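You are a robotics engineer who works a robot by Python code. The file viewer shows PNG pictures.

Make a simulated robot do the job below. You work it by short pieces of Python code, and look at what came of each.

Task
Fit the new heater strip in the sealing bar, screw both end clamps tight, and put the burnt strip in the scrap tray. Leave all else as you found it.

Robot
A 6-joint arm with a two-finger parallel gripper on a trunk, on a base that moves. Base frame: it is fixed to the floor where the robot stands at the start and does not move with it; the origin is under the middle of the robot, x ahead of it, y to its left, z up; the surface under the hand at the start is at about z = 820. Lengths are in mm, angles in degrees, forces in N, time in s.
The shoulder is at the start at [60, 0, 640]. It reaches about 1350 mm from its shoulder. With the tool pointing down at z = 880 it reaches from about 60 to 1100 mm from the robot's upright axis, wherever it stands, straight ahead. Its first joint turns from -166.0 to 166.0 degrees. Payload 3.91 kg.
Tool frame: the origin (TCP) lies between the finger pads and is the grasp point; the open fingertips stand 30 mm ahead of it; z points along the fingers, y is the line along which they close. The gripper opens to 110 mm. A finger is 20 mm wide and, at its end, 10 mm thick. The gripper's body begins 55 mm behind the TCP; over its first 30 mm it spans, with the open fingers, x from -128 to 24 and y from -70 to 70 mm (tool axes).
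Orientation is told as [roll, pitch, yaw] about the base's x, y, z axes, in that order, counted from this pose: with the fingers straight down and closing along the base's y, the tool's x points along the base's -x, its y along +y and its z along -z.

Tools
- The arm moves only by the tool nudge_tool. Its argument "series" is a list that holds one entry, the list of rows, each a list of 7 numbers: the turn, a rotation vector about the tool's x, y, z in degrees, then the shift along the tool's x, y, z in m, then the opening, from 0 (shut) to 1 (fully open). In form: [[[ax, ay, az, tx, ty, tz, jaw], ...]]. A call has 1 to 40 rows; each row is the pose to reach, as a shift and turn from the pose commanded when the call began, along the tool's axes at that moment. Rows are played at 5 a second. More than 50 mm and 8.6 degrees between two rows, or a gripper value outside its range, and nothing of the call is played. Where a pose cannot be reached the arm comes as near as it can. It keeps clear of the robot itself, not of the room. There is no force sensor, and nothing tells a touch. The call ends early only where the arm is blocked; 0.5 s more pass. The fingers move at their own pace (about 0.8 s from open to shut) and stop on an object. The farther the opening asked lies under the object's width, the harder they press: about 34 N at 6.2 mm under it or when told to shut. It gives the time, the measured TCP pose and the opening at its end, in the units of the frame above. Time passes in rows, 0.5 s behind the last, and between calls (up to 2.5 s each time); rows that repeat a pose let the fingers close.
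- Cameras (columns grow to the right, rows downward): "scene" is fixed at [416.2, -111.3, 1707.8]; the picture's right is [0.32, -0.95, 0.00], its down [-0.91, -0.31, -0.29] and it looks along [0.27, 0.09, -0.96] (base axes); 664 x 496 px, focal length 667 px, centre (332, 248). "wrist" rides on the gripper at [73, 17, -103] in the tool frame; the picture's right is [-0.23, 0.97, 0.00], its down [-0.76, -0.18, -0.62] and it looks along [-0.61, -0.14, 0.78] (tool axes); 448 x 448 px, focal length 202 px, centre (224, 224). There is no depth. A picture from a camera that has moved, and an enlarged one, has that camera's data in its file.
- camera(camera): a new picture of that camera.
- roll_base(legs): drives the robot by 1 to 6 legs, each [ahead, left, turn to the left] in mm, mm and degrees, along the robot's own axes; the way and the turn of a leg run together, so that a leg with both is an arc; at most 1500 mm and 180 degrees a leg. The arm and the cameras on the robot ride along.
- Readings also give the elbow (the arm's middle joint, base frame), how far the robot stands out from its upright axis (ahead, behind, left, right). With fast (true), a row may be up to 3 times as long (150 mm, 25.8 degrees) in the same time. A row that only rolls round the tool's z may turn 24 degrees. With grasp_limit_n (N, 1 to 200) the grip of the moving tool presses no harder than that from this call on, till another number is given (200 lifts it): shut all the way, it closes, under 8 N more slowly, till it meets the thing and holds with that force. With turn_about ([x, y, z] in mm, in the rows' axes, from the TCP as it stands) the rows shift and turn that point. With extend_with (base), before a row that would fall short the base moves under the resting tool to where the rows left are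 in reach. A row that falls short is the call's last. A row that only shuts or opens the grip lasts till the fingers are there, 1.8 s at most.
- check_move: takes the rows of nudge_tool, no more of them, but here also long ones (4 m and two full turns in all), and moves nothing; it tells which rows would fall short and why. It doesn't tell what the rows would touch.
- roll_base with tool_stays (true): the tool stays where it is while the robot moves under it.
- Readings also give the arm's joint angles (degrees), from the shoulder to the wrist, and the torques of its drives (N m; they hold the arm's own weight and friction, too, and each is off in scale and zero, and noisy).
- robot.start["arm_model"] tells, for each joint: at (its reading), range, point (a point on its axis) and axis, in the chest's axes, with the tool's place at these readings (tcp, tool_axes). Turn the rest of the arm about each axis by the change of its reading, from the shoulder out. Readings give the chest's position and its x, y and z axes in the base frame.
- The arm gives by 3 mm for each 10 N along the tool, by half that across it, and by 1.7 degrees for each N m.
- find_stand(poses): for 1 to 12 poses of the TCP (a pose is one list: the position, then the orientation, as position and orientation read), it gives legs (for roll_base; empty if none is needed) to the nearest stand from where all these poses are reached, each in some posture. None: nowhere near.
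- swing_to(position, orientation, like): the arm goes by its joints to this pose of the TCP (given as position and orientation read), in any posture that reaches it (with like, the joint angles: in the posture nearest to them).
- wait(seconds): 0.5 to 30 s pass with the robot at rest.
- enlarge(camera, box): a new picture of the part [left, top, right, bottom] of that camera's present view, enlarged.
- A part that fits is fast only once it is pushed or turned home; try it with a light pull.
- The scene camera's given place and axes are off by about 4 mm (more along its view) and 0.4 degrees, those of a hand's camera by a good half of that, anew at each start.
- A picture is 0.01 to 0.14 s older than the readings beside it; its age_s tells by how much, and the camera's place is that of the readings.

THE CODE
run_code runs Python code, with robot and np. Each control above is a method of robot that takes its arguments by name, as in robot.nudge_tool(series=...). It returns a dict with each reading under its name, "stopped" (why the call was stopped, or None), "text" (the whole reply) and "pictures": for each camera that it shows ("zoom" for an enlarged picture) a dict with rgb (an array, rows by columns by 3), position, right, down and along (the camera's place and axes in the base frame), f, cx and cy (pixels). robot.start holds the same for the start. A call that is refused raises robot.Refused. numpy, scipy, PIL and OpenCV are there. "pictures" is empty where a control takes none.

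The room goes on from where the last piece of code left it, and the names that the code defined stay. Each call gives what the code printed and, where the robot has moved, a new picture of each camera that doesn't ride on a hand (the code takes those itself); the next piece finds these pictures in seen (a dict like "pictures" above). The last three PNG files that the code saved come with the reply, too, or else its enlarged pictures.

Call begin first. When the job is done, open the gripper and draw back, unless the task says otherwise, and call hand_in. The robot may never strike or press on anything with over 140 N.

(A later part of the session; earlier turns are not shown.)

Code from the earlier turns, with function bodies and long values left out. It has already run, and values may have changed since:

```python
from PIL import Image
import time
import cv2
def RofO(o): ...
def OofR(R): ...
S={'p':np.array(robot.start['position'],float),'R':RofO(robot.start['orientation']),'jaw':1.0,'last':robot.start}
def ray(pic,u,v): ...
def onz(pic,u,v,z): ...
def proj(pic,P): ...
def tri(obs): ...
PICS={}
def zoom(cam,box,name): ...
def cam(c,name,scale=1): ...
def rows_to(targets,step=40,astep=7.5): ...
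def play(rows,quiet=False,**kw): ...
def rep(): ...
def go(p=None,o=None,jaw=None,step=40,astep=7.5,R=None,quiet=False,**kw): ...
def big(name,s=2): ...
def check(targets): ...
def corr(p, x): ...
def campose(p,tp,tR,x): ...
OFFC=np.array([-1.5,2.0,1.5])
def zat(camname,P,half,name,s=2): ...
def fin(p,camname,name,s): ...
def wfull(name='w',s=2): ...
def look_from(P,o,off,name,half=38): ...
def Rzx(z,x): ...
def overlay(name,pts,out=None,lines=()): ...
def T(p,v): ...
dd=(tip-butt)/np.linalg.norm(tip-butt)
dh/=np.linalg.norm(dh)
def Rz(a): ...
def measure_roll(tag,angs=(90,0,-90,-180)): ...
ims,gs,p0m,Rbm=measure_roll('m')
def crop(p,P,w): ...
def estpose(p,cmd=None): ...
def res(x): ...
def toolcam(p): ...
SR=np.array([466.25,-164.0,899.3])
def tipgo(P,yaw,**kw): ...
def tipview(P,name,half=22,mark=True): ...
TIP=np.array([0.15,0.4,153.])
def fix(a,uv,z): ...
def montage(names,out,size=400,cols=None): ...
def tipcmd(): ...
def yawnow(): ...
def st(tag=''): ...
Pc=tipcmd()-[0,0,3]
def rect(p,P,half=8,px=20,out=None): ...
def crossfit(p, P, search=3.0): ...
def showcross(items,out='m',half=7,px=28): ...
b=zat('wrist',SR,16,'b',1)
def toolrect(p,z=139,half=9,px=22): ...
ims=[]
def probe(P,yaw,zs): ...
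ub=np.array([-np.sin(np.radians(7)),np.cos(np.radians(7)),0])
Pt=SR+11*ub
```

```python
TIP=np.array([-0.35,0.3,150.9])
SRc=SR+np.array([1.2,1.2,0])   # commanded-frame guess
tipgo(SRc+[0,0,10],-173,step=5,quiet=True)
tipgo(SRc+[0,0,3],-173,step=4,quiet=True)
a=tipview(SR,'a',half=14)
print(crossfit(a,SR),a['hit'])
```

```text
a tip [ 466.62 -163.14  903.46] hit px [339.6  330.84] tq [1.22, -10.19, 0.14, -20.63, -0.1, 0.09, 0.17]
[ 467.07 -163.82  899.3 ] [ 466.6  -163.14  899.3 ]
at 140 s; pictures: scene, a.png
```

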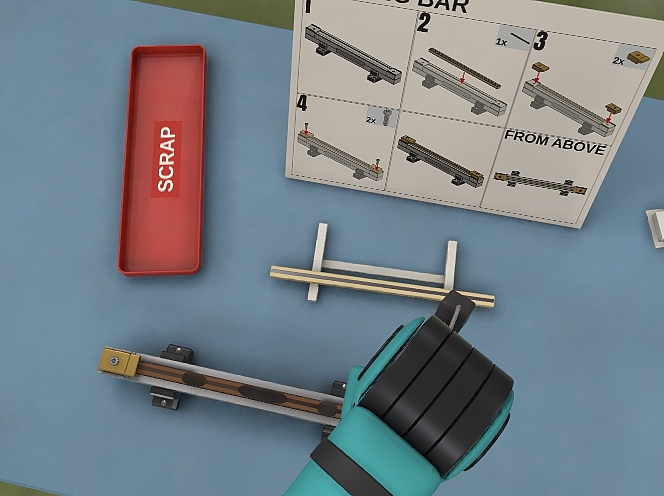

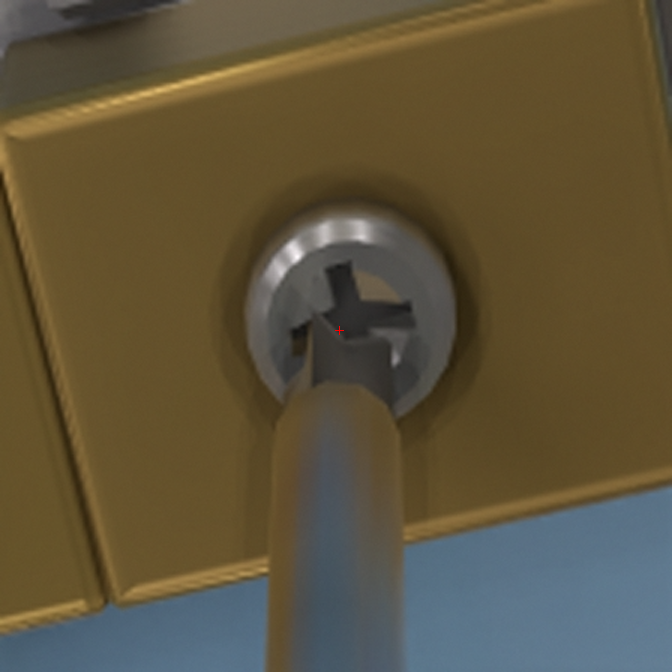

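```python
d=fix(PICS['a'],(354,326),SR[2]);SRc=SRc+d;print(SRc)
probe(SRc,-173,[900,898,897,896,895,894,893])
a=tipview(SR,'e0',half=14)
Pc=np.array([SRc[0],SRc[1],892.5])
for i,y in enumerate(range(-163,-42,10)):
    tipgo(Pc,y,astep=3.4,quiet=True);st(y)
    if y in(-133,-93,-53): tipview(SR,f'e{(y+173)//40}',half=14)
montage(['e0','e1','e2','e3'],'m',448,2)
```

```text
shift [ 0.16 -0.76  0.  ]
[ 467.61 -163.56  899.3 ]
[[900.   898.   897.   896.   895.   894.   893.  ]
 [900.3  898.6  898.   897.8  897.8  897.8  897.8 ]
 [ -9.83  -9.45  -9.06  -8.9   -6.52  -5.26  -4.72]
 [-21.15 -20.77 -19.97 -19.44 -18.13 -16.21 -15.57]]
e0 tip [ 466.02 -163.87  897.64] hit px [363.71 342.16] tq [1.39, -4.72, 0.22, -15.57, -0.26, -0.19, 0.26]
-163 z 1048.7 e [-0.96  0.07  5.3 ] ae [-0.09  0.29 -0.1 ] q6 141.0 tq -3.55 -13.69 0.24 w 33.1
-153 z 1048.0 e [-0.89 -1.07  4.6 ] ae [-0.31  0.18 -0.1 ] q6 131.4 tq -3.17 -13.3 0.08 w 33.1
-143 z 1049.1 e [-0.81 -0.99  5.7 ] ae [-0.   0.5 -0. ] q6 121.1 tq -2.03 -13.84 0.29 w 33.1
-133 z 1049.1 e [-1.23 -0.8   5.7 ] ae [-0.08  0.21 -0.2 ] q6 111.3 tq -3.23 -13.51 0.31 w 33.1
e1 tip [ 466.24 -164.37  897.59] hit px [363.71 342.5 ] tq [0.79, -3.23, 0.28, -13.51, -0.34, -0.24, 0.31]
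-123 z 1049.2 e [-1.05 -0.9   5.8 ] ae [ 0.03  0.22 -0.  ] q6 101.0 tq -2.69 -14.07 0.3 w 33.1
-113 z 1049.2 e [-1.08 -0.78  5.8 ] ae [-0.01  0.22 -0.1 ] q6 91.2 tq -3.24 -13.13 0.2 w 33.1
-103 z 1049.1 e [-0.9  -0.95  5.7 ] ae [ 0.09  0.39 -0.1 ] q6 81.1 tq -4.03 -13.35 0.35 w 33.1
-93 z 1047.0 e [-0.53  1.19  3.6 ] ae [-0.  -0.  -0.3] q6 71.3 tq -4.62 -14.92 0.28 w 33.1
e2 tip [ 466.39 -163.07  895.91] hit px [339.75 352.96] tq [1.46, -4.62, -0.04, -14.92, -0.19, -0.37, 0.28]
-83 z 1046.9 e [-0.57 -0.45  3.5 ] ae [ 0.2   0.02 -0.2 ] q6 60.9 tq -4.15 -15.7 0.12 w 33.1
-73 z 1046.9 e [-0.73 -0.39  3.5 ] ae [ 0.32 -0.01 -0.3 ] q6 51.1 tq -3.85 -15.08 0.2 w 33.1
-63 z 1046.9 e [-0.69 -0.32  3.5 ] ae [ 0.13 -0.04 -0.1 ] q6 40.9 tq -4.28 -15.22 0.33 w 33.1
-53 z 1047.0 e [-0.76 -0.34  3.6 ] ae [ 0.2 -0.1 -0.2] q6 31.0 tq -4.46 -13.8 0.28 w 33.1
e3 tip [ 467.3  -163.98  895.94] hit px [363.75 376.72] tq [1.02, -4.46, 0.11, -13.8, -0.34, -0.38, 0.28]
-43 z 1047.0 e [-0.85 -0.26  3.6 ] ae [-0.  -0.  -0.1] q6 20.8 tq -5.18 -14.83 0.25 w 33.1
at 157 s; pictures: scene, m.png
```

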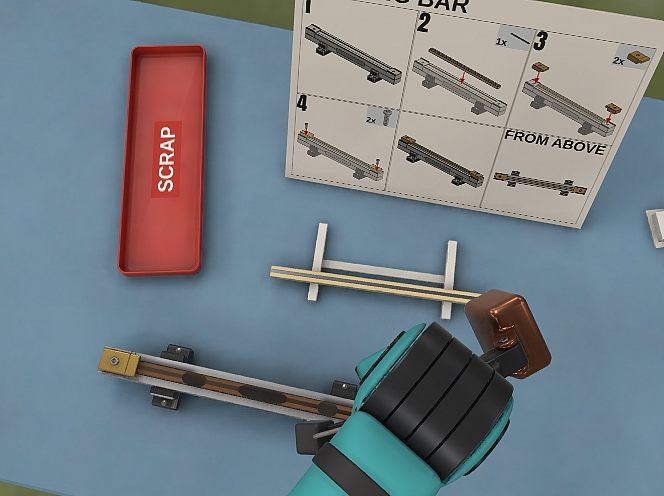

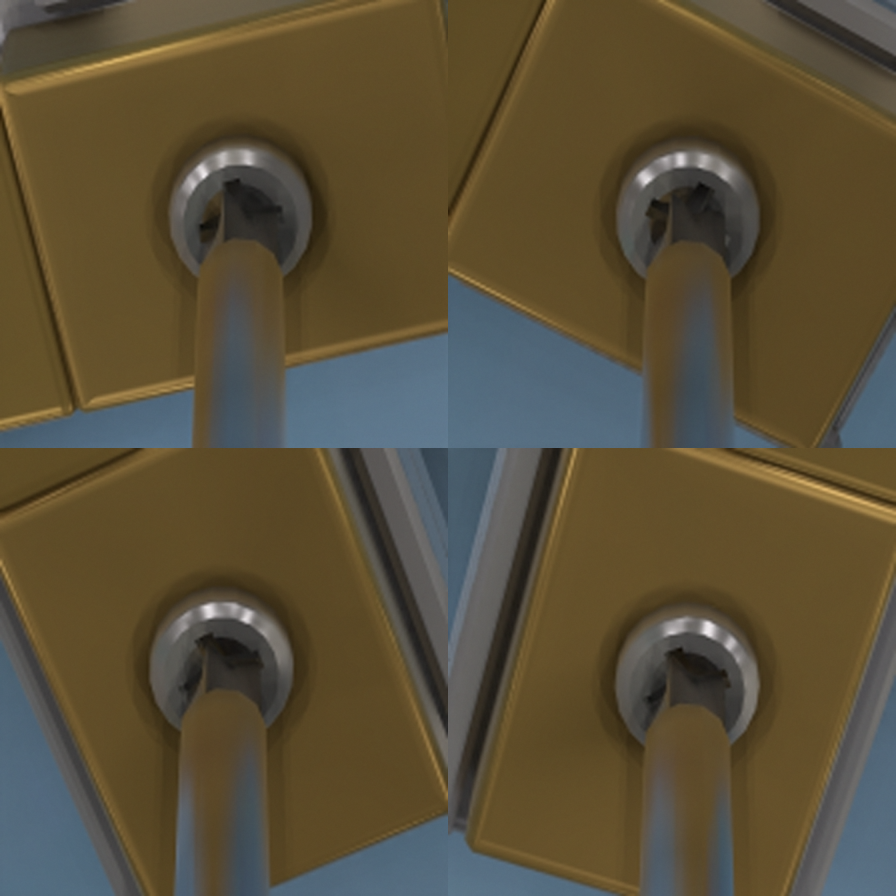

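```python
Pc=np.array([SRc[0]-0.6,SRc[1]-0.3,892.0])
for i,y in enumerate(range(-13,138,30)):
    tipgo(Pc,y,astep=6,quiet=True);st(y)
a=tipview(SR,'e0',half=14)
tipgo([Pc[0],Pc[1],SR[2]+25],137,step=4,quiet=True);st()
a=tipview(SR,'e1',half=14,mark=False)
montage(['e0','e1'],'m',448)
```

```text
-13 z 1047.1 e [-0.31  0.07  4.2 ] ae [ 0.1  -0.02 -0.1 ] q6 -9.2 tq -5.01 -15.69 0.24 w 33.1
17 z 1047.1 e [-0.17  0.15  4.2 ] ae [ 0.07  0.12 -0.1 ] q6 -39.1 tq -3.18 -13.38 0.23 w 33.1
47 z 1047.1 e [ 0.   -1.08  4.2 ] ae [ 0.42  0.16 -0.1 ] q6 -69.3 tq -3.34 -13.2 0.14 w 33.1
77 z 1047.2 e [-0.43 -0.63  4.3 ] ae [-0.  -0.  -0.3] q6 -98.9 tq -2.12 -12.77 0.24 w 33.1
107 z 1047.3 e [-0.6 -1.   4.4] ae [ 0.22 -0.04 -0.1 ] q6 -129.3 tq -2.76 -13.35 0.31 w 33.1
137 z 1048.0 e [-0.88 -1.02  5.1 ] ae [ 0.22 -0.2  -0.1 ] q6 -159.3 tq -2.93 -13.7 0.22 w 33.1
e0 tip [ 466.64 -164.29  897.36] hit px [363.72 343.92] tq [0.68, -2.93, 0.63, -13.7, -0.2, -0.03, 0.22]
 z 1074.2 e [-0.28 -0.42 -1.  ] ae [ 0.15 -0.14 -0.  ] q6 -159.4 tq -9.39 -21.09 0.29 w 33.1
e1 tip [ 466.94 -164.35  923.54] hit px [363.24 338.4 ] tq [1.11, -9.39, 0.59, -21.09, 0.04, 0.15, 0.29]
at 169 s; pictures: scene, m.png
```

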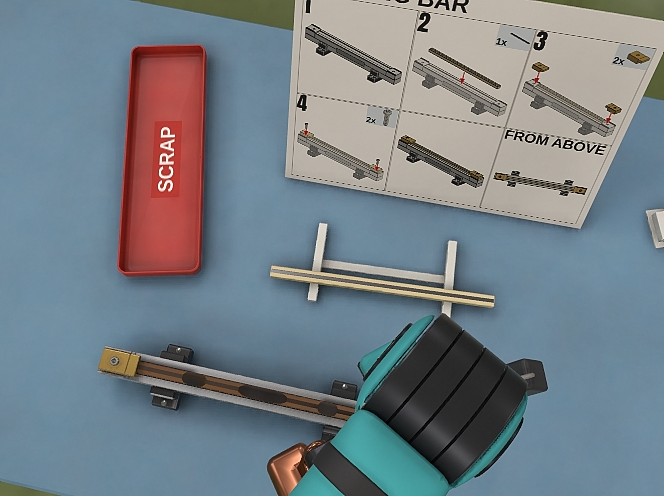

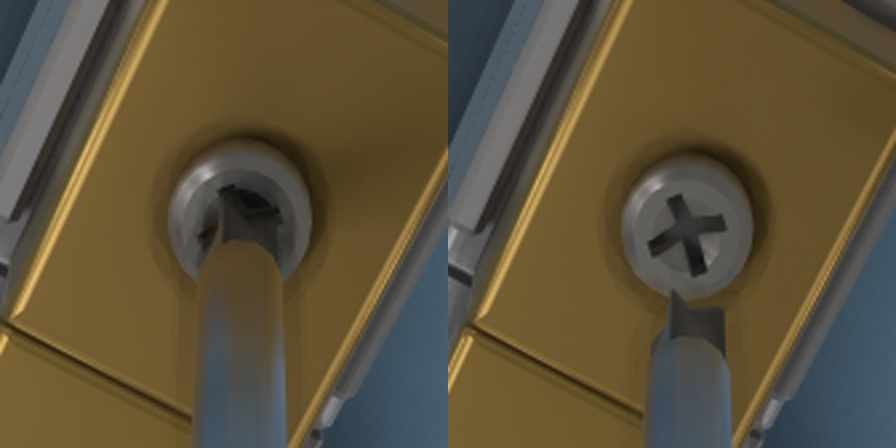

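```python
YAW={'y':137.0}
def yawgo(P,y,astep=7.5,step=40):
    # unwrapped yaw, split into calls of under 150 degrees
    y0=YAW['y'];P0=tipcmd();n=int(max(1,np.ceil(abs(y-y0)/140)));rs=[]
    for i in range(1,n+1):
        rs.append(tipgo(P0+(np.array(P,float)-P0)*i/n,y0+(y-y0)*i/n,astep=astep,step=step,quiet=True))
    YAW['y']=y;return rs
def tipz(): return S['last']['position'][2]-TIP[2]
def stroke(xy,zseat,y0,y1,pre=4.5,look=None,astep=6.5,n=8):
    up=zseat+12
    if tipcmd()[2]<up-0.5: yawgo([*tipcmd()[:2],up],YAW['y'],step=4)
    yawgo([*xy,max(up,tipcmd()[2])],y0,astep=8.3)
    yawgo([*xy,zseat+5],y0,step=5)
    yawgo([*xy,zseat-pre],y0,step=2)
    log=[(y0,tipz(),S['last']['joint torques'][3],S['last']['joint torques'][6])]
    for y in np.linspace(y0,y1,n+1)[1:]:
        yawgo([*xy,zseat-pre],y,astep=astep)
        log.append((y,tipz(),S['last']['joint torques'][3],S['last']['joint torques'][6]))
    log=np.array(log);print('z',log[:,1],'f',log[-3:,2].mean().round(1),'t6',log[:,3])
    return log
t0=time.time()
zs=896.8;xyR=Pc[:2].copy()
for k in range(3):
    log=stroke(xyR,zs,-184,110)
    zs=log[-3:,1].mean()+0.3
    yawgo([*xyR,zs+22],110,step=5)
    tipview([SR[0],SR[1],zs+3.3],f'e{k}',half=16,mark=True)
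montage(['e0','e1','e2'],'m',400);print(zs,time.time()-t0)
```

```text
z [897.3 897.3 897.1 896.6 896.7 898.  897.3 898.5 898.6] f -12.5 t6 [0.19 0.29 0.22 0.28 0.19 0.24 0.23 0.28 0.24]
e0 tip [ 465.06 -164.32  919.42] hit px [380.93 326.88] tq [1.09, -8.81, -0.36, -20.71, -0.01, 0.14, 0.29]
z [898.8 898.7 898.8 898.9 899.  899.1 898.1 898.2 898.4] f -14.5 t6 [0.29 0.31 0.28 0.26 0.31 0.23 0.24 0.2  0.22]
e1 tip [ 466.15 -163.81  919.97] hit px [359.92 345.71] tq [0.75, -9.67, 0.21, -21.44, 0.05, 0.15, 0.23]
z [899.4 899.3 899.4 899.5 898.2 899.2 899.3 898.6 898.9] f -13.2 t6 [0.16 0.22 0.26 0.34 0.31 0.26 0.24 0.2  0.26]
e2 tip [ 466.7  -164.33  920.3 ] hit px [338.93 347.5 ] tq [0.6, -9.47, 0.23, -21.09, 0.03, 0.18, 0.23]
899.2333333333333 135.0191535949707
at 251 s; pictures: scene, m.png
```

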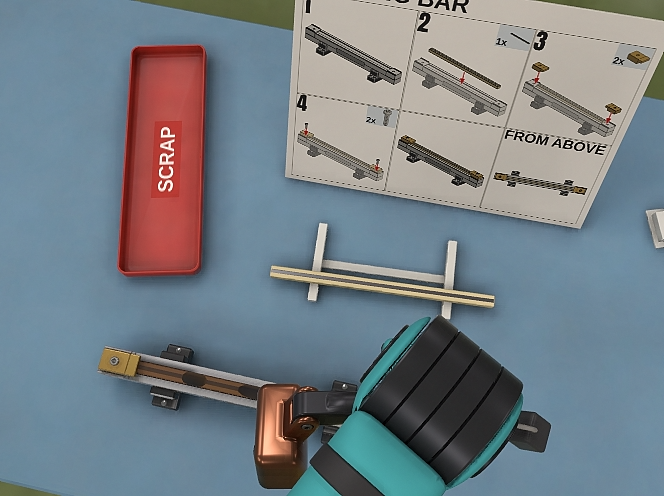

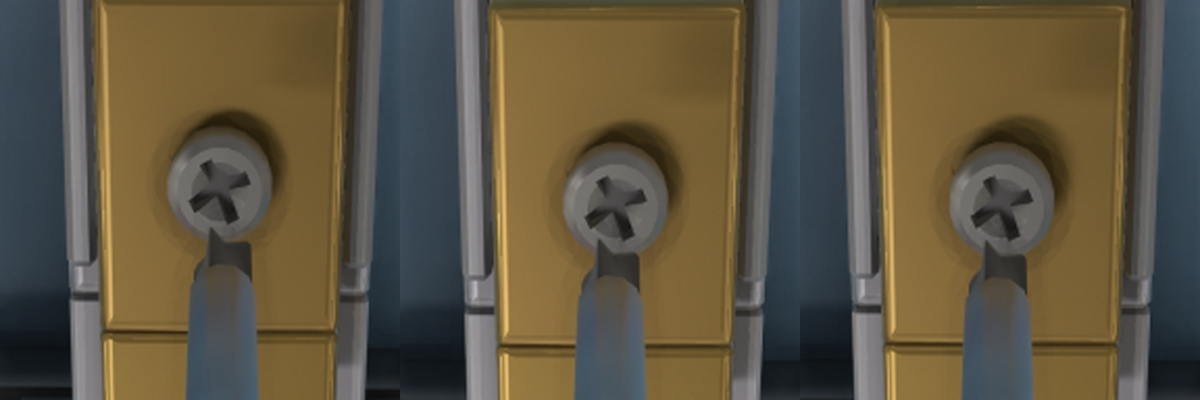

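```python
def headoff(a,xy,z):
    # offset of the grey head from the place expected at height z, in tool axes
    P=np.array([xy[0],xy[1],z]);C=crossfit(a,P,search=3.0)
    return a['eR'].T@(C-P)
def unscrew(xy,Sxy,zs,n,y0=-184,y1=110):
    nm=[]
    for k in range(n):
        log=stroke(xy,zs,y0,y1,n=4)
        zs=log[-2:,1].mean()*0.6+0.4*(zs+0.7)
        yawgo([*xy,zs+22],y1,step=5)
        a=tipview([Sxy[0],Sxy[1],zs+3.3],f'e{k}',half=18,mark=False);nm.append(f'e{k}')
        o=headoff(a,Sxy,zs+3.3);print('zs',round(zs,1),'head off',o)
        if o[0]<-2.0 or abs(o[1])>2.2: print('CHECK');break
    montage(nm,'m',330,min(len(nm),4));return zs
zs=unscrew(xyR,SR,zs,4)
```

```text
z [900.  899.5 898.6 898.8 900. ] f -14.1 t6 [0.25 0.3  0.33 0.23 0.15]
e0 tip [ 465.87 -164.1   921.7 ] hit px [357.26 341.89] tq [0.67, -8.33, 0.25, -20.98, 0.02, 0.16, 0.24]
zs 899.6 head off [1.03 0.03 0.  ]
z [901.5 900.8 901.  901.1 899.9] f -13.7 t6 [0.2  0.26 0.3  0.21 0.22]
e1 tip [ 465.65 -164.71  922.08] hit px [357.26 343.74] tq [1.76, -9.19, 0.46, -20.86, 0.17, 0.2, 0.23]
zs 900.4 head off [0.81 0.05 0.  ]
z [901.8 900.4 900.4 900.6 900.4] f -14.4 t6 [0.24 0.16 0.28 0.19 0.21]
e2 tip [ 464.82 -164.42  923.2 ] hit px [375.85 340.36] tq [1.11, -9.24, -0.33, -21.15, 0.0, 0.03, 0.24]
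zs 900.8 head off [ 0.95  0.1  -0.  ]
z [900.9 900.9 900.9 900.1 900. ] f -14.8 t6 [0.32 0.31 0.25 0.26 0.17]
e3 tip [ 465.71 -164.52  922.41] hit px [357.26 324.51] tq [1.62, -9.24, 0.45, -20.69, -0.03, 0.18, 0.23]
zs 900.6 head off [ 0.84 -0.04 -0.  ]
at 350 s; pictures: scene, m.png
```

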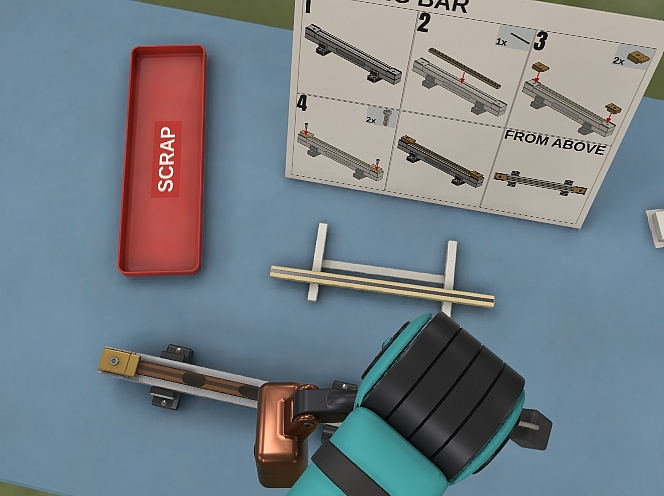

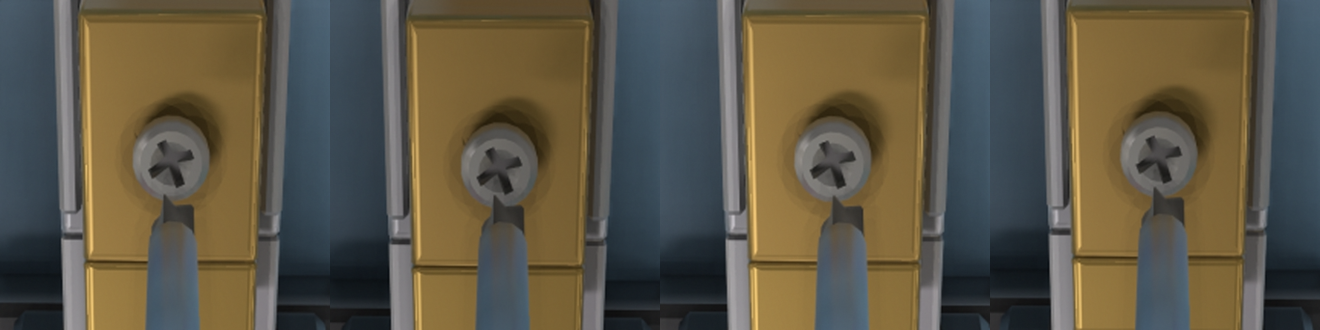

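```python
zs=unscrew(xyR,SR,zs,1,y1=140)
yawgo([*xyR,zs+50],7)
look_from(SR+[0,0,0],[0,-50,7],[35,5,200],'a',20)
```

```text
z [901.1 898.1 898.1 897.6 898.1] f -17.2 t6 [ 0.22 -0.72 -0.71 -0.33  0.16]
e0 tip [ 465.07 -164.51  920.56] hit px [375.87 345.09] tq [1.57, -9.95, 0.1, -20.47, 0.07, 0.14, 0.17]
zs 899.2 head off [ 0.56  0.48 -0.  ]
t 382.7 pos [334.2, -184.1, 1055.2] ori [0.1, -49.7, 6.8] w 23.9 err [-2.92  0.79  0.53] aerr [ 0.03  0.31 -0.12] q [59.6, -36.2, 0.0, 126.5, 47.3, 72.1, -74.4]
at 383 s; pictures: scene, m.png, a.png
```

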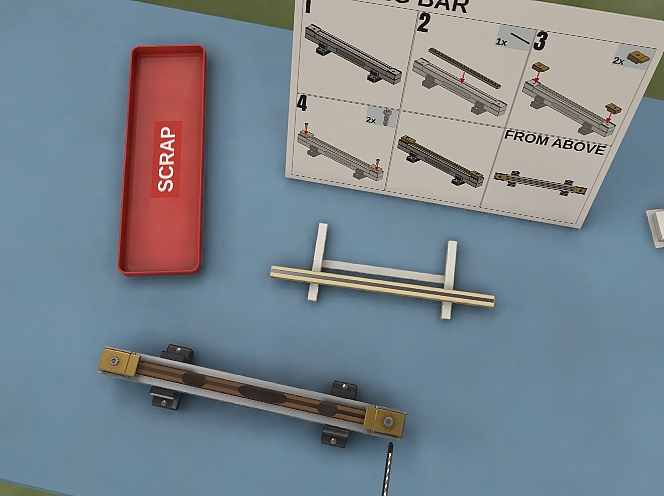

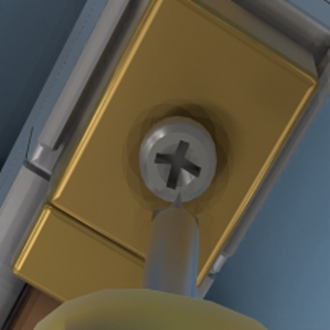

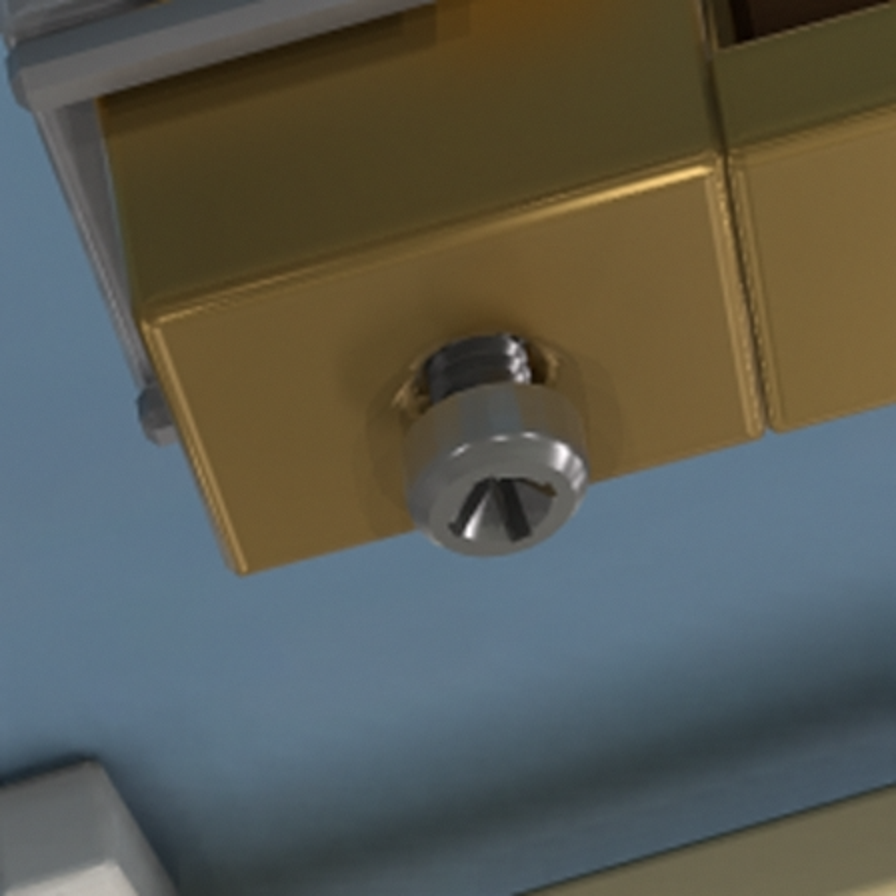

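```python
w=wfull()
print(robot.wait(seconds=1)['grip_width'])
```

```text
23.9
at 384 s; pictures: scene, w.png
```

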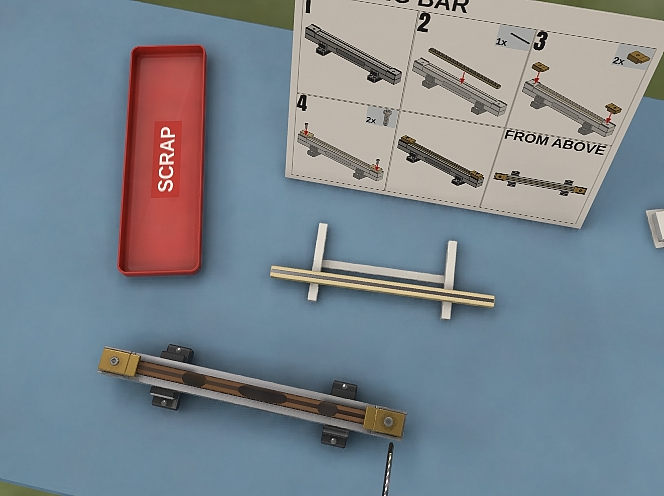

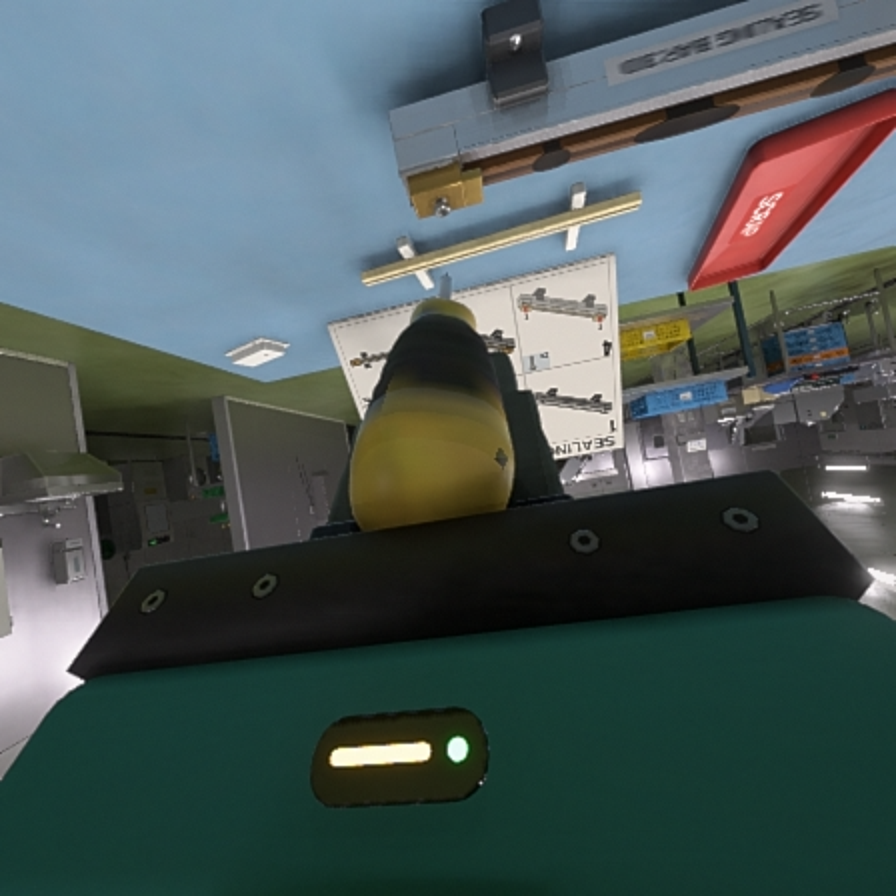

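```python
print(tri([(PICS['a'],500,510),(PICS['e0'],178*672/330,166*672/330)]))
go([430,-330,1090],[0,0,7],step=20,astep=4)
go(None,[0,0,-83],astep=5,quiet=True);go(None,[0,0,-173],astep=5)
go([500,-280,1030],R=Rbm@Rz(0),astep=4,step=20)
g=zat('scene',S['p']+S['R']@[0,0,50],115,'g0',1);g['pr'],g['Rr']=np.array(S['last']['position']),RofO(S['last']['orientation'])
go(None,R=Rbm@Rz(-75),astep=4)
g=zat('scene',S['p']+S['R']@[0,0,50],115,'g1',1);g['pr'],g['Rr']=np.array(S['last']['position']),RofO(S['last']['orientation'])
```

```text
(array([ 466.07, -164.41,  902.69]), [array([1. , 0.1]), array([ 0.5, -0.7])])
t 387.6 pos [427.3, -330.8, 1092.5] ori [-0.2, -0.1, 7.0] w 23.9 err [-2.7 -0.8  2.5] aerr [-0.19 -0.12 -0.  ] q [42.0, -9.8, 0.0, 97.6, 0.0, 91.9, -48.9]
t 396.0 pos [427.1, -328.6, 1091.4] ori [-0.1, -0.2, -172.8] w 23.9 err [-2.9  1.4  1.4] aerr [0.07 0.21 0.2 ] q [41.9, -9.7, 0.0, 97.7, 0.1, 92.1, 131.0]
t 401.9 pos [498.0, -278.5, 1031.8] ori [110.2, 90.0, -63.1] w 24.0 err [-2.   1.5  1.8] aerr [-0.    0.   -0.05] q [52.4, -17.6, 0.0, 132.3, 104.1, 62.4, 61.7]
t 406.2 pos [498.0, -277.3, 1032.0] ori [89.8, 15.0, -83.3] w 24.0 err [-2.   2.7  2. ] aerr [-0.02  0.19 -0.  ] q [52.3, -17.6, 0.0, 132.2, 103.9, 62.2, -13.0]
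at 406 s; pictures: scene, g0.png, g1.png
```

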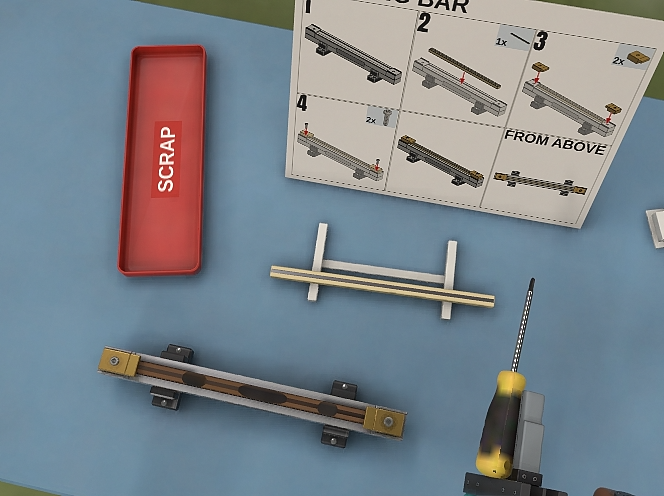

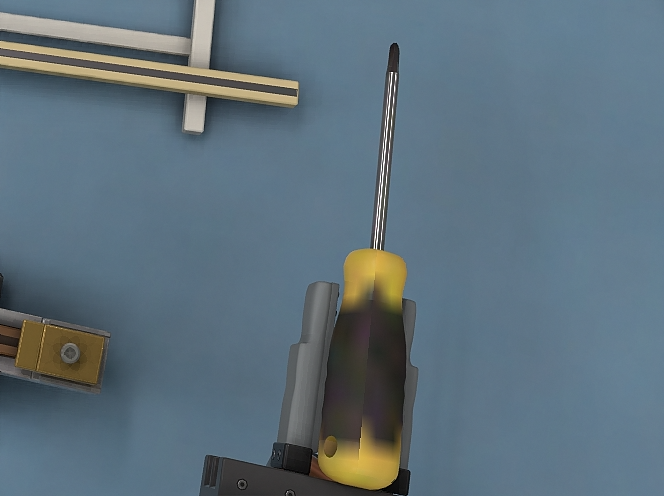

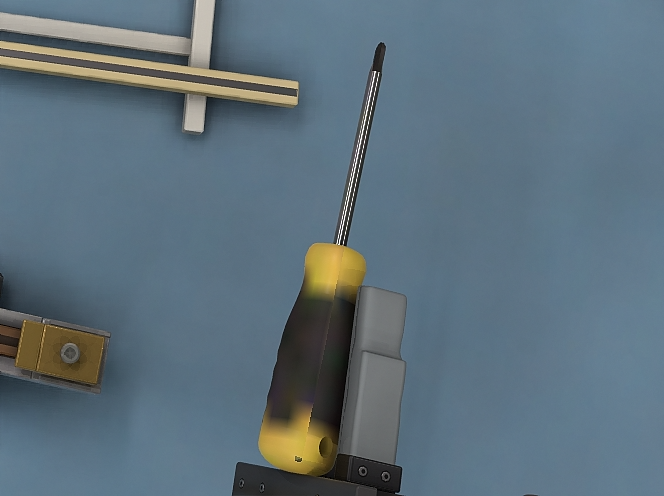

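```python
def intool(g):
    q=dict(g);q['position']=g['Rr'].T@(g['position']-g['pr'])
    for k in('right','down','along'):q[k]=g['Rr'].T@g[k]
    return q
a0,a1=intool(PICS['g0']),intool(PICS['g1'])
tp_=tri([(a0,395,43),(a1,383,42)]);jn_=tri([(a0,377,255),(a1,339,250)]);bt_=tri([(a0,357,487),(a1,294,473)])
print(tp_,jn_,bt_)
ax=tp_[0]-bt_[0];ax/=np.linalg.norm(ax);print(ax)
# hand pose: tool +x down, driver axis along the parked direction
Rd=Rzx(dd,[0,0,-1])@Rzx(ax,[1,0,0]).T
buttP=np.array([340,-462,840.])
pP=buttP-Rd@bt_[0]-OFFC;print(pP,OofR(Rd),'cam',pP+Rd@[73,17,-103],'palm low',pP+Rd@[24,0,-55],'finger low',pP+Rd@[10,0,30])
check([(S['p'],Rbm@Rz(-180),None),(pP+[0,0,120],Rd,None),(pP,Rd,None)])
```

```text
(array([  4.21,  -1.09, 150.78]), [array([ 0.2, -0.6]), array([0.1, 0.5])]) (array([13.76,  0.45, 46.78]), [array([ 0. , -0.2]), array([ 0. , -0.1])]) (array([ 22.06,   2.15, -54.29]), [array([ 0. , -0.1]), array([ 0. , -0.2])])
[-0.09 -0.02  1.  ]
[ 398.19 -458.59  852.49] [  0.91 -81.7    6.75] cam [ 284.45 -456.58  795.15] palm low [ 340.81 -466.26  836.68] finger low [ 426.18 -454.79  838.26]
every row is in reach
at 406 s; pictures: scene
```

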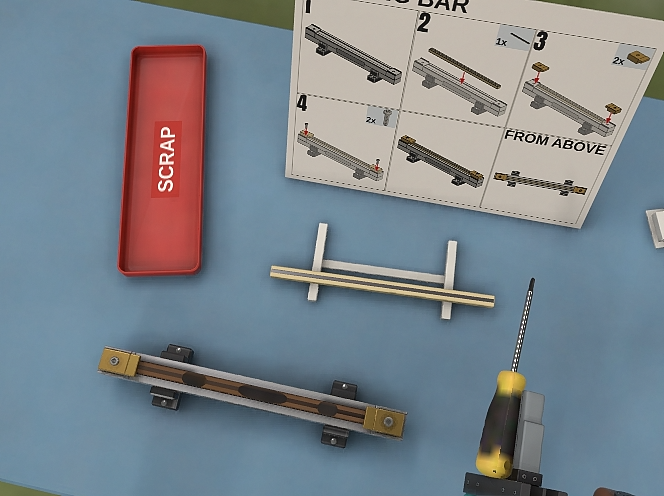

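```python
pP=pP-8*dh
go(None,R=Rbm@Rz(-180),astep=4)
go(pP+[0,0,120],R=Rd,step=18,astep=4)
go(pP+[0,0,15],step=12)
go(pP+[0,0,-0.5],step=3);print(S['last']['joint torques'])
w=wfull('w0',1)
for j in (0.24,0.28,0.33,0.38,0.5): go(jaw=j,quiet=True)
rep()
w=wfull('w1',1)
montage(['w0','w1'],'m',448)
```

```text
t 412.0 pos [497.4, -277.7, 1033.3] ori [60.3, -89.9, -53.8] w 23.5 err [-2.6  2.3  3.3] aerr [ 0.08  0.06 -0.25] q [52.4, -17.7, 0.0, 132.3, 104.0, 62.1, -117.9]
t 415.1 pos [388.9, -457.8, 972.7] ori [-0.7, -82.0, 8.1] w 23.5 err [-1.34  1.73  0.21] aerr [-0.19 -0.32 -0.24] q [75.3, -4.4, 0.0, 124.2, 86.5, 79.8, -119.1]
t 417.5 pos [387.8, -458.4, 869.8] ori [-0.4, -81.9, 7.9] w 23.5 err [-2.44  1.13  2.31] aerr [-0.16 -0.22 -0.15] q [75.5, 1.4, 0.0, 130.6, 88.6, 79.4, -131.5]
t 419.0 pos [387.1, -458.8, 855.7] ori [-1.0, -82.0, 8.5] w 23.5 err [-3.14  0.73  3.71] aerr [-0.23 -0.33 -0.14] q [75.5, 2.5, 0.0, 131.2, 89.0, 79.5, -133.4]
[0.15, -19.53, 0.52, -14.31, 0.22, 0.35, 0.23]
t 422.5 pos [387.0, -460.1, 852.5] ori [-1.1, -81.7, 8.4] w 55.3 err [-3.24 -0.57  0.51] aerr [-0.29 -0.04 -0.34] q [75.5, 2.6, 0.0, 131.3, 88.8, 79.2, -133.5]
at 423 s; pictures: scene, m.png
```

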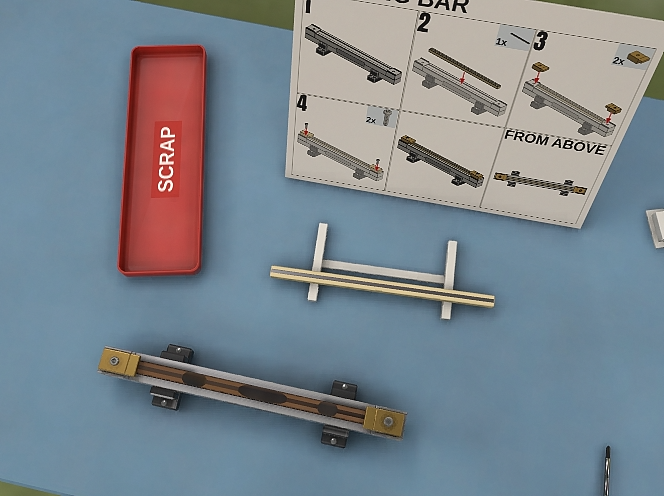

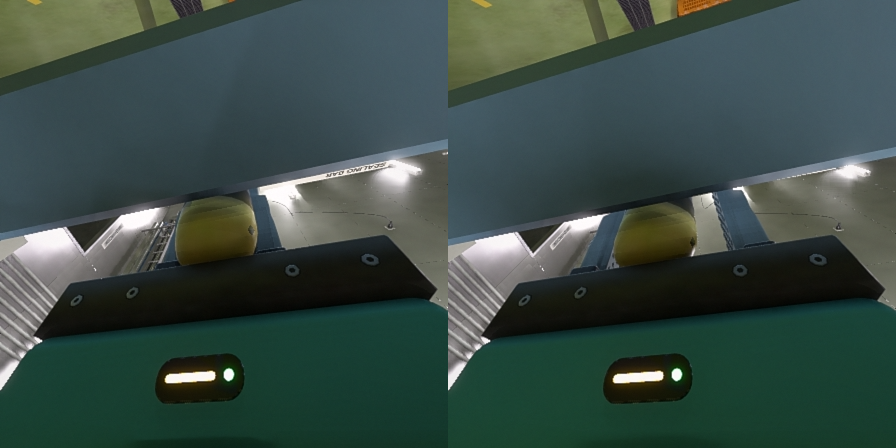

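```python
go(jaw=0.6,quiet=True)
go(S['p']-12*dh+[0,0,4],step=6,quiet=True)
go(S['p']+[0,0,130],step=15,quiet=True)
go([400,-455,965],[0,0,7],astep=6)
zat('wrist',[410,-455,835],110,'d1',1)
go([450,-250,990],jaw=1)
look_from(SR,[0,-55,7],[15,5,85],'s1',30)
look_from(SR,[0,-50,90],[15,5,85],'s2',30)
montage(['s1','s2'],'m',640)
```

```text
t 429.8 pos [396.6, -453.1, 967.5] ori [0.1, 0.0, 7.2] w 66.1 err [-3.4  1.9  2.5] aerr [0.1  0.01 0.2 ] q [53.5, -2.8, 0.0, 104.0, 0.0, 78.8, -60.6]
t 431.5 pos [446.5, -247.9, 990.2] ori [-0.1, 0.0, 7.1] w 110.0 err [-3.5  2.1  0.2] aerr [-0.1  -0.01  0.1 ] q [32.7, -13.3, 0.0, 111.3, -0.1, 81.8, -39.8]
t 434.4 pos [403.7, -175.3, 960.3] ori [0.0, -54.9, 6.9] w 110.0 err [-2.59  1.1  -0.04] aerr [-0.01  0.1  -0.1 ] q [48.0, -32.6, 0.0, 136.4, 56.3, 53.5, -80.9]
t 437.3 pos [468.5, -220.4, 965.7] ori [-0.1, -50.2, 89.9] w 110.0 err [-2.75 -0.93  0.27] aerr [ 0.2  -0.06 -0.18] q [42.9, -2.4, 0.0, 111.5, 36.1, 106.3, -133.7]
at 437 s; pictures: scene, d1.png, m.png
```

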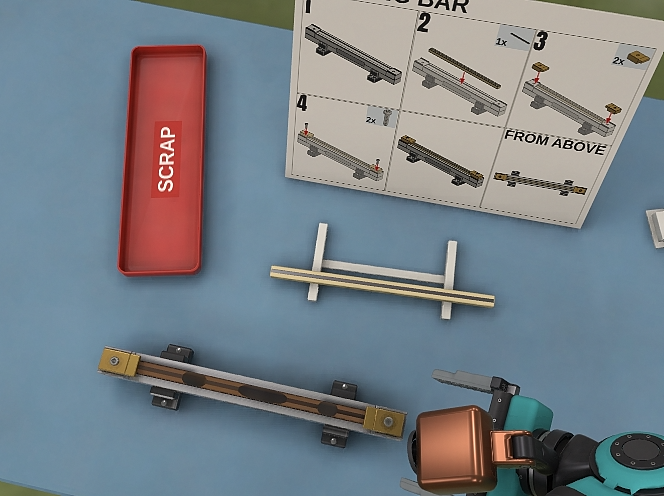

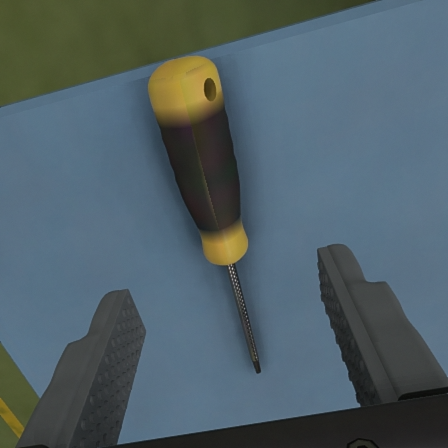

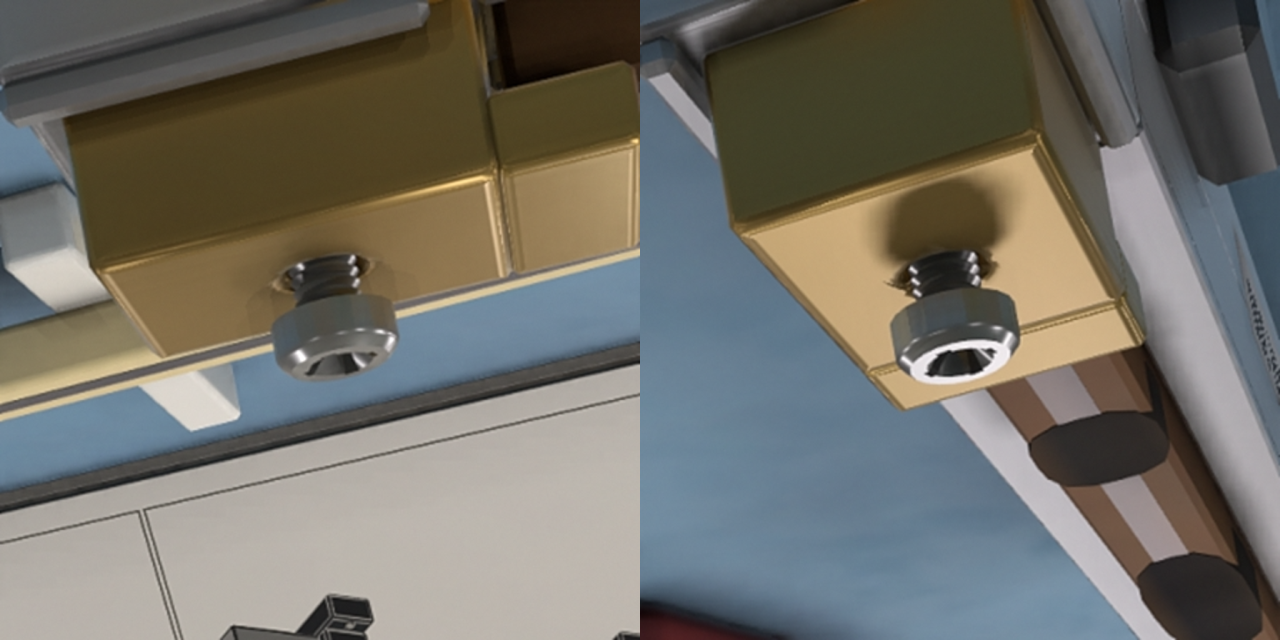

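```python
print(tri([(PICS['s1'],342*1.4,362*1.4),(PICS['s2'],(958-640)*1.4,362*1.4)]))
go(S['p']+[0,0,30],quiet=True)
HR=np.array([466.25,-164.0,903.6])
go(np.r_[SRc[:2],960]-OFFC,[0,0,7],jaw=0.2)
go(np.r_[xyR,938]-OFFC,step=8)
a=zat('wrist',HR,38,'a');overlay('a',[HR,T(a,[0,0,a['ep'][2]-HR[2]])])
```

```text
(array([ 467.34, -164.  ,  902.07]), [array([1.5, 2.8]), array([ 0.1, -3.3])])
t 442.1 pos [466.9, -163.7, 959.7] ori [-0.3, 0.1, 7.1] w 21.5 err [-2.21  1.86  1.2 ] aerr [-0.31  0.06  0.1 ] q [21.8, -15.1, 0.0, 116.0, -0.2, 79.0, -28.7]
t 443.2 pos [465.6, -164.6, 936.8] ori [-0.2, 0.1, 7.2] w 21.5 err [-2.91  1.26  0.3 ] aerr [-0.21  0.07  0.2 ] q [21.9, -14.8, 0.0, 118.1, -0.1, 76.6, -28.9]
at 443 s; pictures: scene, a.png
```

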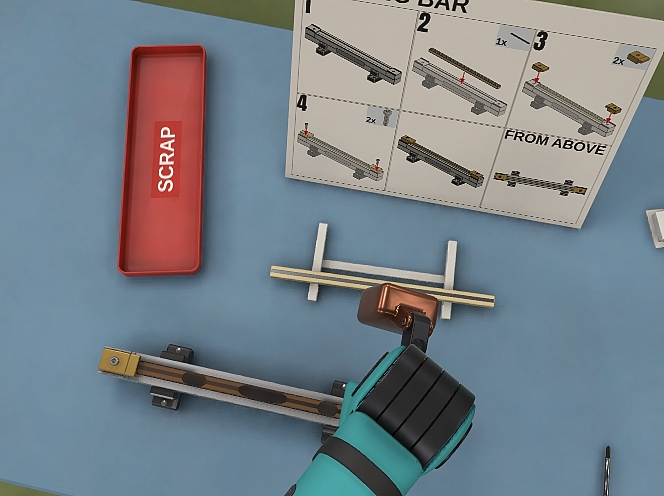

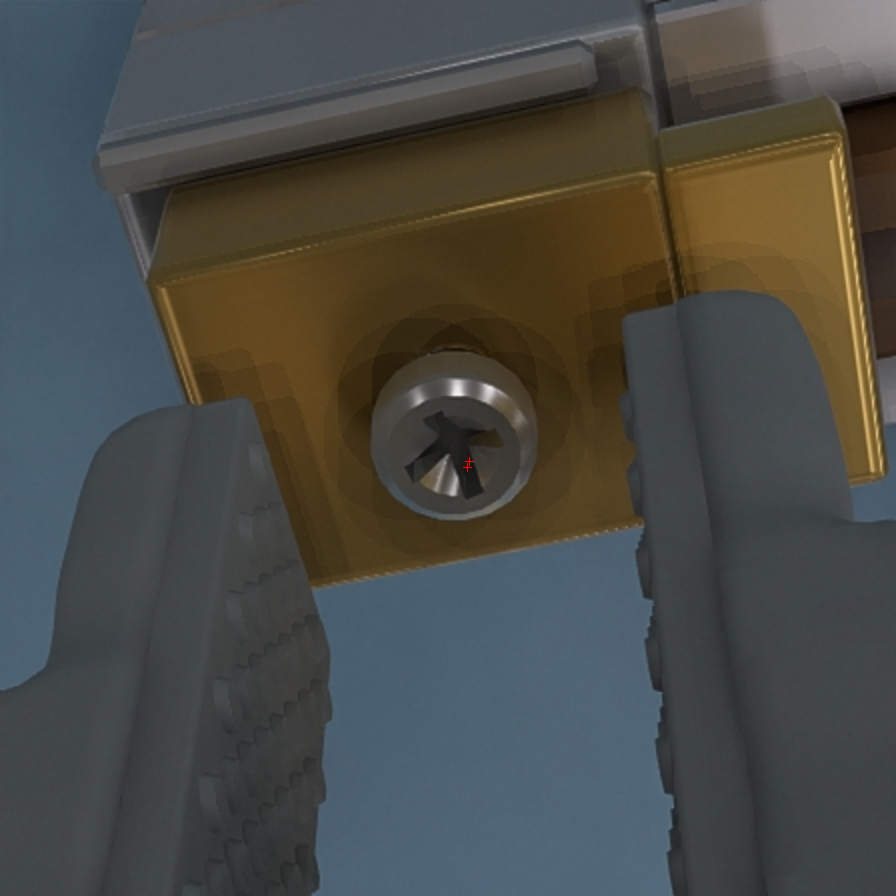

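```python
d=onz(a,455,455,903.0)-T(a,[0,0,a['ep'][2]-903.0]);print(d)
pS=S['p']+[d[0],d[1],0];pS[2]=927.5-1.0
go(pS,step=3)
go(jaw=0,grasp_limit_n=6);print(S['last']['joint torques'])
zat('wrist',HR,38,'e0',1)
go(pS+[0,0,3],step=1);print(S['last']['joint torques'])
zat('wrist',HR,38,'e1',1)
montage(['e0','e1'],'m',448)
```

```text
[-0.22 -0.92 -0.  ]
t 444.4 pos [465.3, -163.9, 928.3] ori [-0.2, 0.0, 7.2] w 21.5 err [-2.99  2.87  1.8 ] aerr [-0.2  -0.02  0.2 ] q [22.0, -14.7, 0.0, 119.1, -0.1, 75.5, -29.1]
t 445.6 pos [464.9, -163.9, 928.1] ori [-0.2, 0.1, 7.2] w 9.8 err [-3.39  2.87  1.6 ] aerr [-0.21  0.07  0.2 ] q [22.1, -14.7, 0.0, 119.1, -0.1, 75.6, -29.1]
[2.53, -9.02, -0.67, -20.79, -0.23, 0.0, 0.24]
t 447.0 pos [465.9, -164.4, 931.4] ori [-0.2, 0.2, 7.2] w 9.9 err [-2.39  2.37  1.9 ] aerr [-0.22  0.17  0.2 ] q [22.0, -14.7, 0.0, 118.8, -0.1, 76.0, -29.0]
[1.83, -9.54, 0.03, -20.58, 0.22, -0.09, 0.21]
at 447 s; pictures: scene, m.png
```

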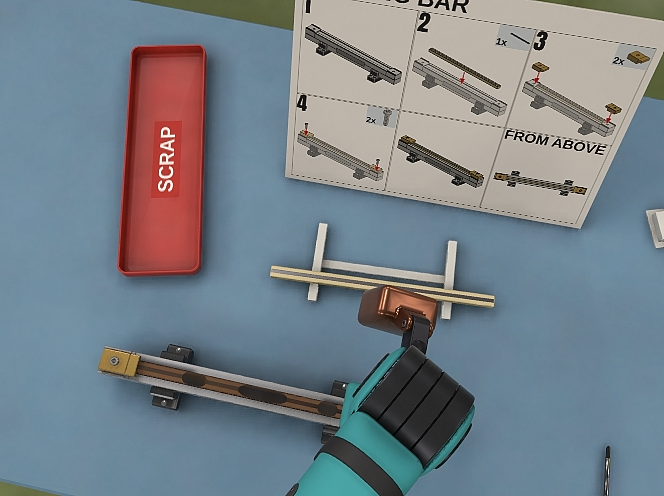

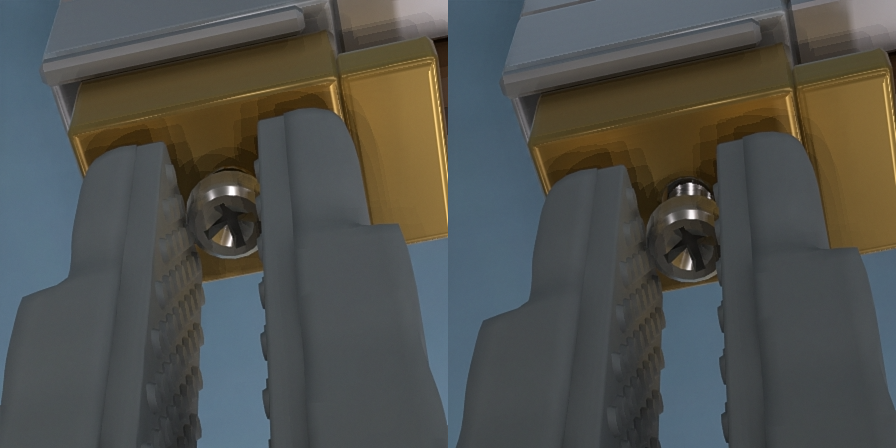

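```python
go(pS+[0,0,12],step=2,grasp_limit_n=10,quiet=True)
go(pS+[0,0,30],step=3)
zat('wrist',S['p']+[0,0,-45],38,'e0',1)
go(S['p']+[0,0,50],step=15,quiet=True)
go([835,-475,985],step=30)
w=wfull('e1',1)
montage(['e0','e1'],'m',640)
```

```text
t 449.9 pos [466.7, -165.1, 957.1] ori [-0.2, 0.2, 7.2] w 9.9 err [-1.59  1.67  0.6 ] aerr [-0.22  0.17  0.2 ] q [22.1, -15.0, 0.0, 116.2, -0.1, 78.8, -29.1]
t 455.0 pos [835.6, -474.0, 984.9] ori [0.0, 0.2, 7.2] w 9.9 err [ 0.6  1.  -0.1] aerr [-0.02  0.2   0.2 ] q [31.4, 32.7, 0.0, 53.6, -0.1, 93.6, -38.5]
at 455 s; pictures: scene, m.png
```

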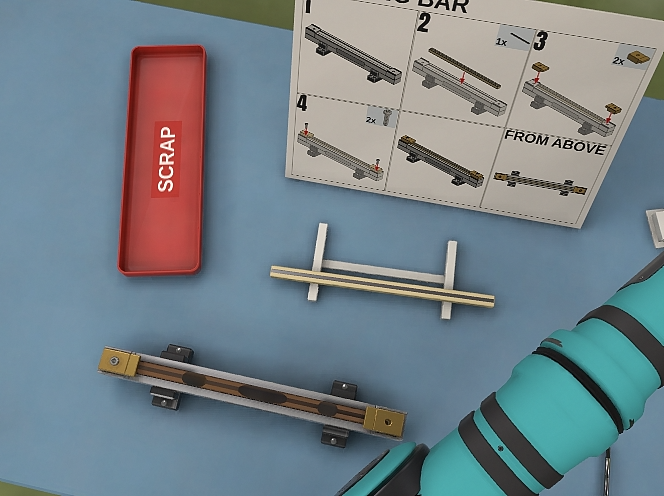

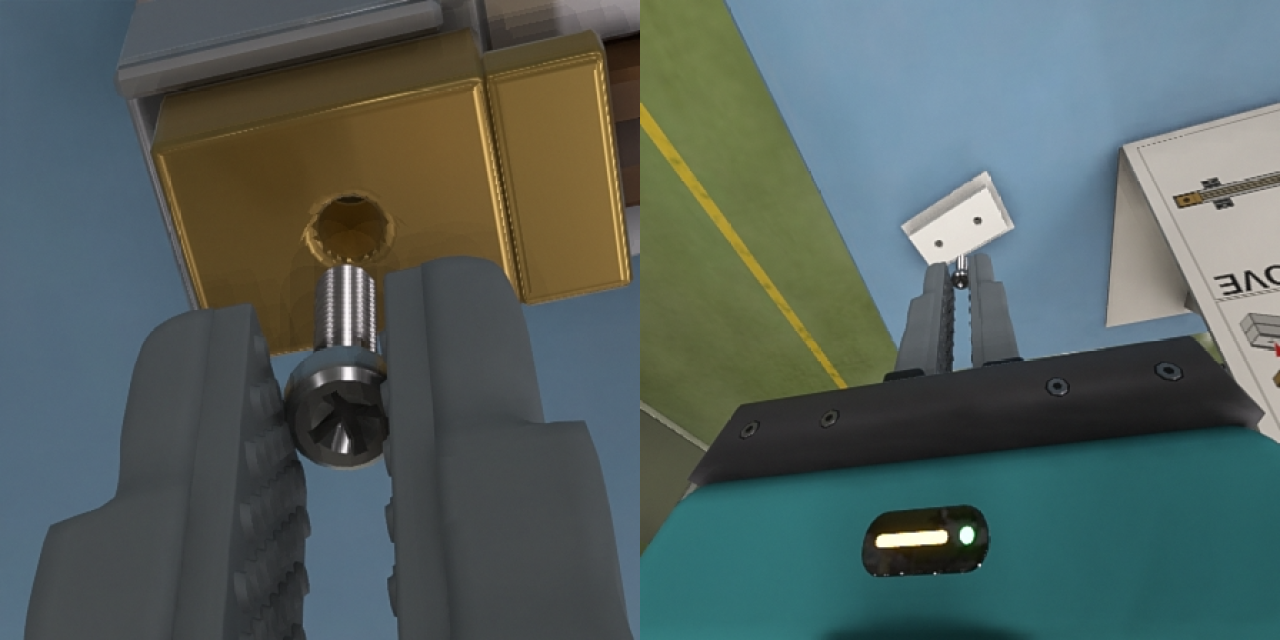

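```python
q=toolcam(PICS['e0'])
hc=onz(q,340*0.7,421*0.7,24.8);print('head',hc)
for z in(42,44,46,48,50): print(z,onz(q,345*0.7,287*0.7,z))
Hh=onz(PICS['e1'],(958-640)*0.7,232*0.7,845);print(Hh)
go(Hh+[60,0,110],quiet=True);zat('wrist',Hh,38,'k0',1)
go(Hh+[-10,-50,110],quiet=True);zat('wrist',Hh,38,'k1',1)
montage(['k0','k1'],'m',672)
```

```text
head [-0.52 -0.45 24.8 ]
42 [ 3.32  0.88 42.  ]
44 [ 2.34  0.66 44.  ]
46 [ 1.37  0.43 46.  ]
48 [ 0.39  0.21 48.  ]
50 [-0.59 -0.01 50.  ]
[ 854.12 -478.37  845.  ]
STOPPED stopped in row 3: the arm was blocked; the commanded pose is now the measured one clock: 456.3
position: [898.9, -477.6, 963.4]
orientation: [-0.1, 0.1, 7.2]
grip_width: 9.9
joint angles: [29.6, 40.7, 0.0, 42.0, -0.1, 97.0, -36.7]
joint torques: [-0.02, -56.66, 0.33, -20.29, 0.08, -0.05, 0.31]
elbow: [424.7, -208.0, 1055.8]
joints allow a turn about the tool's z of: [200.0, -130.0]
robot x, y, heading: [1.0, -0.7, -0.0]
stands out: [1028.0, 305.0, 305.0, 537.0]
chest position: [62.6, -2.7, 639.6]
chest axes: [[1.0, 0.0001, -0.0045], [-0.0001, 1.0, 0.0024], [0.0045, -0.0024, 1.0]]
stopped in row 3: the arm was blocked; the commanded pose is now the measured one
at 458 s; pictures: scene, m.png
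```

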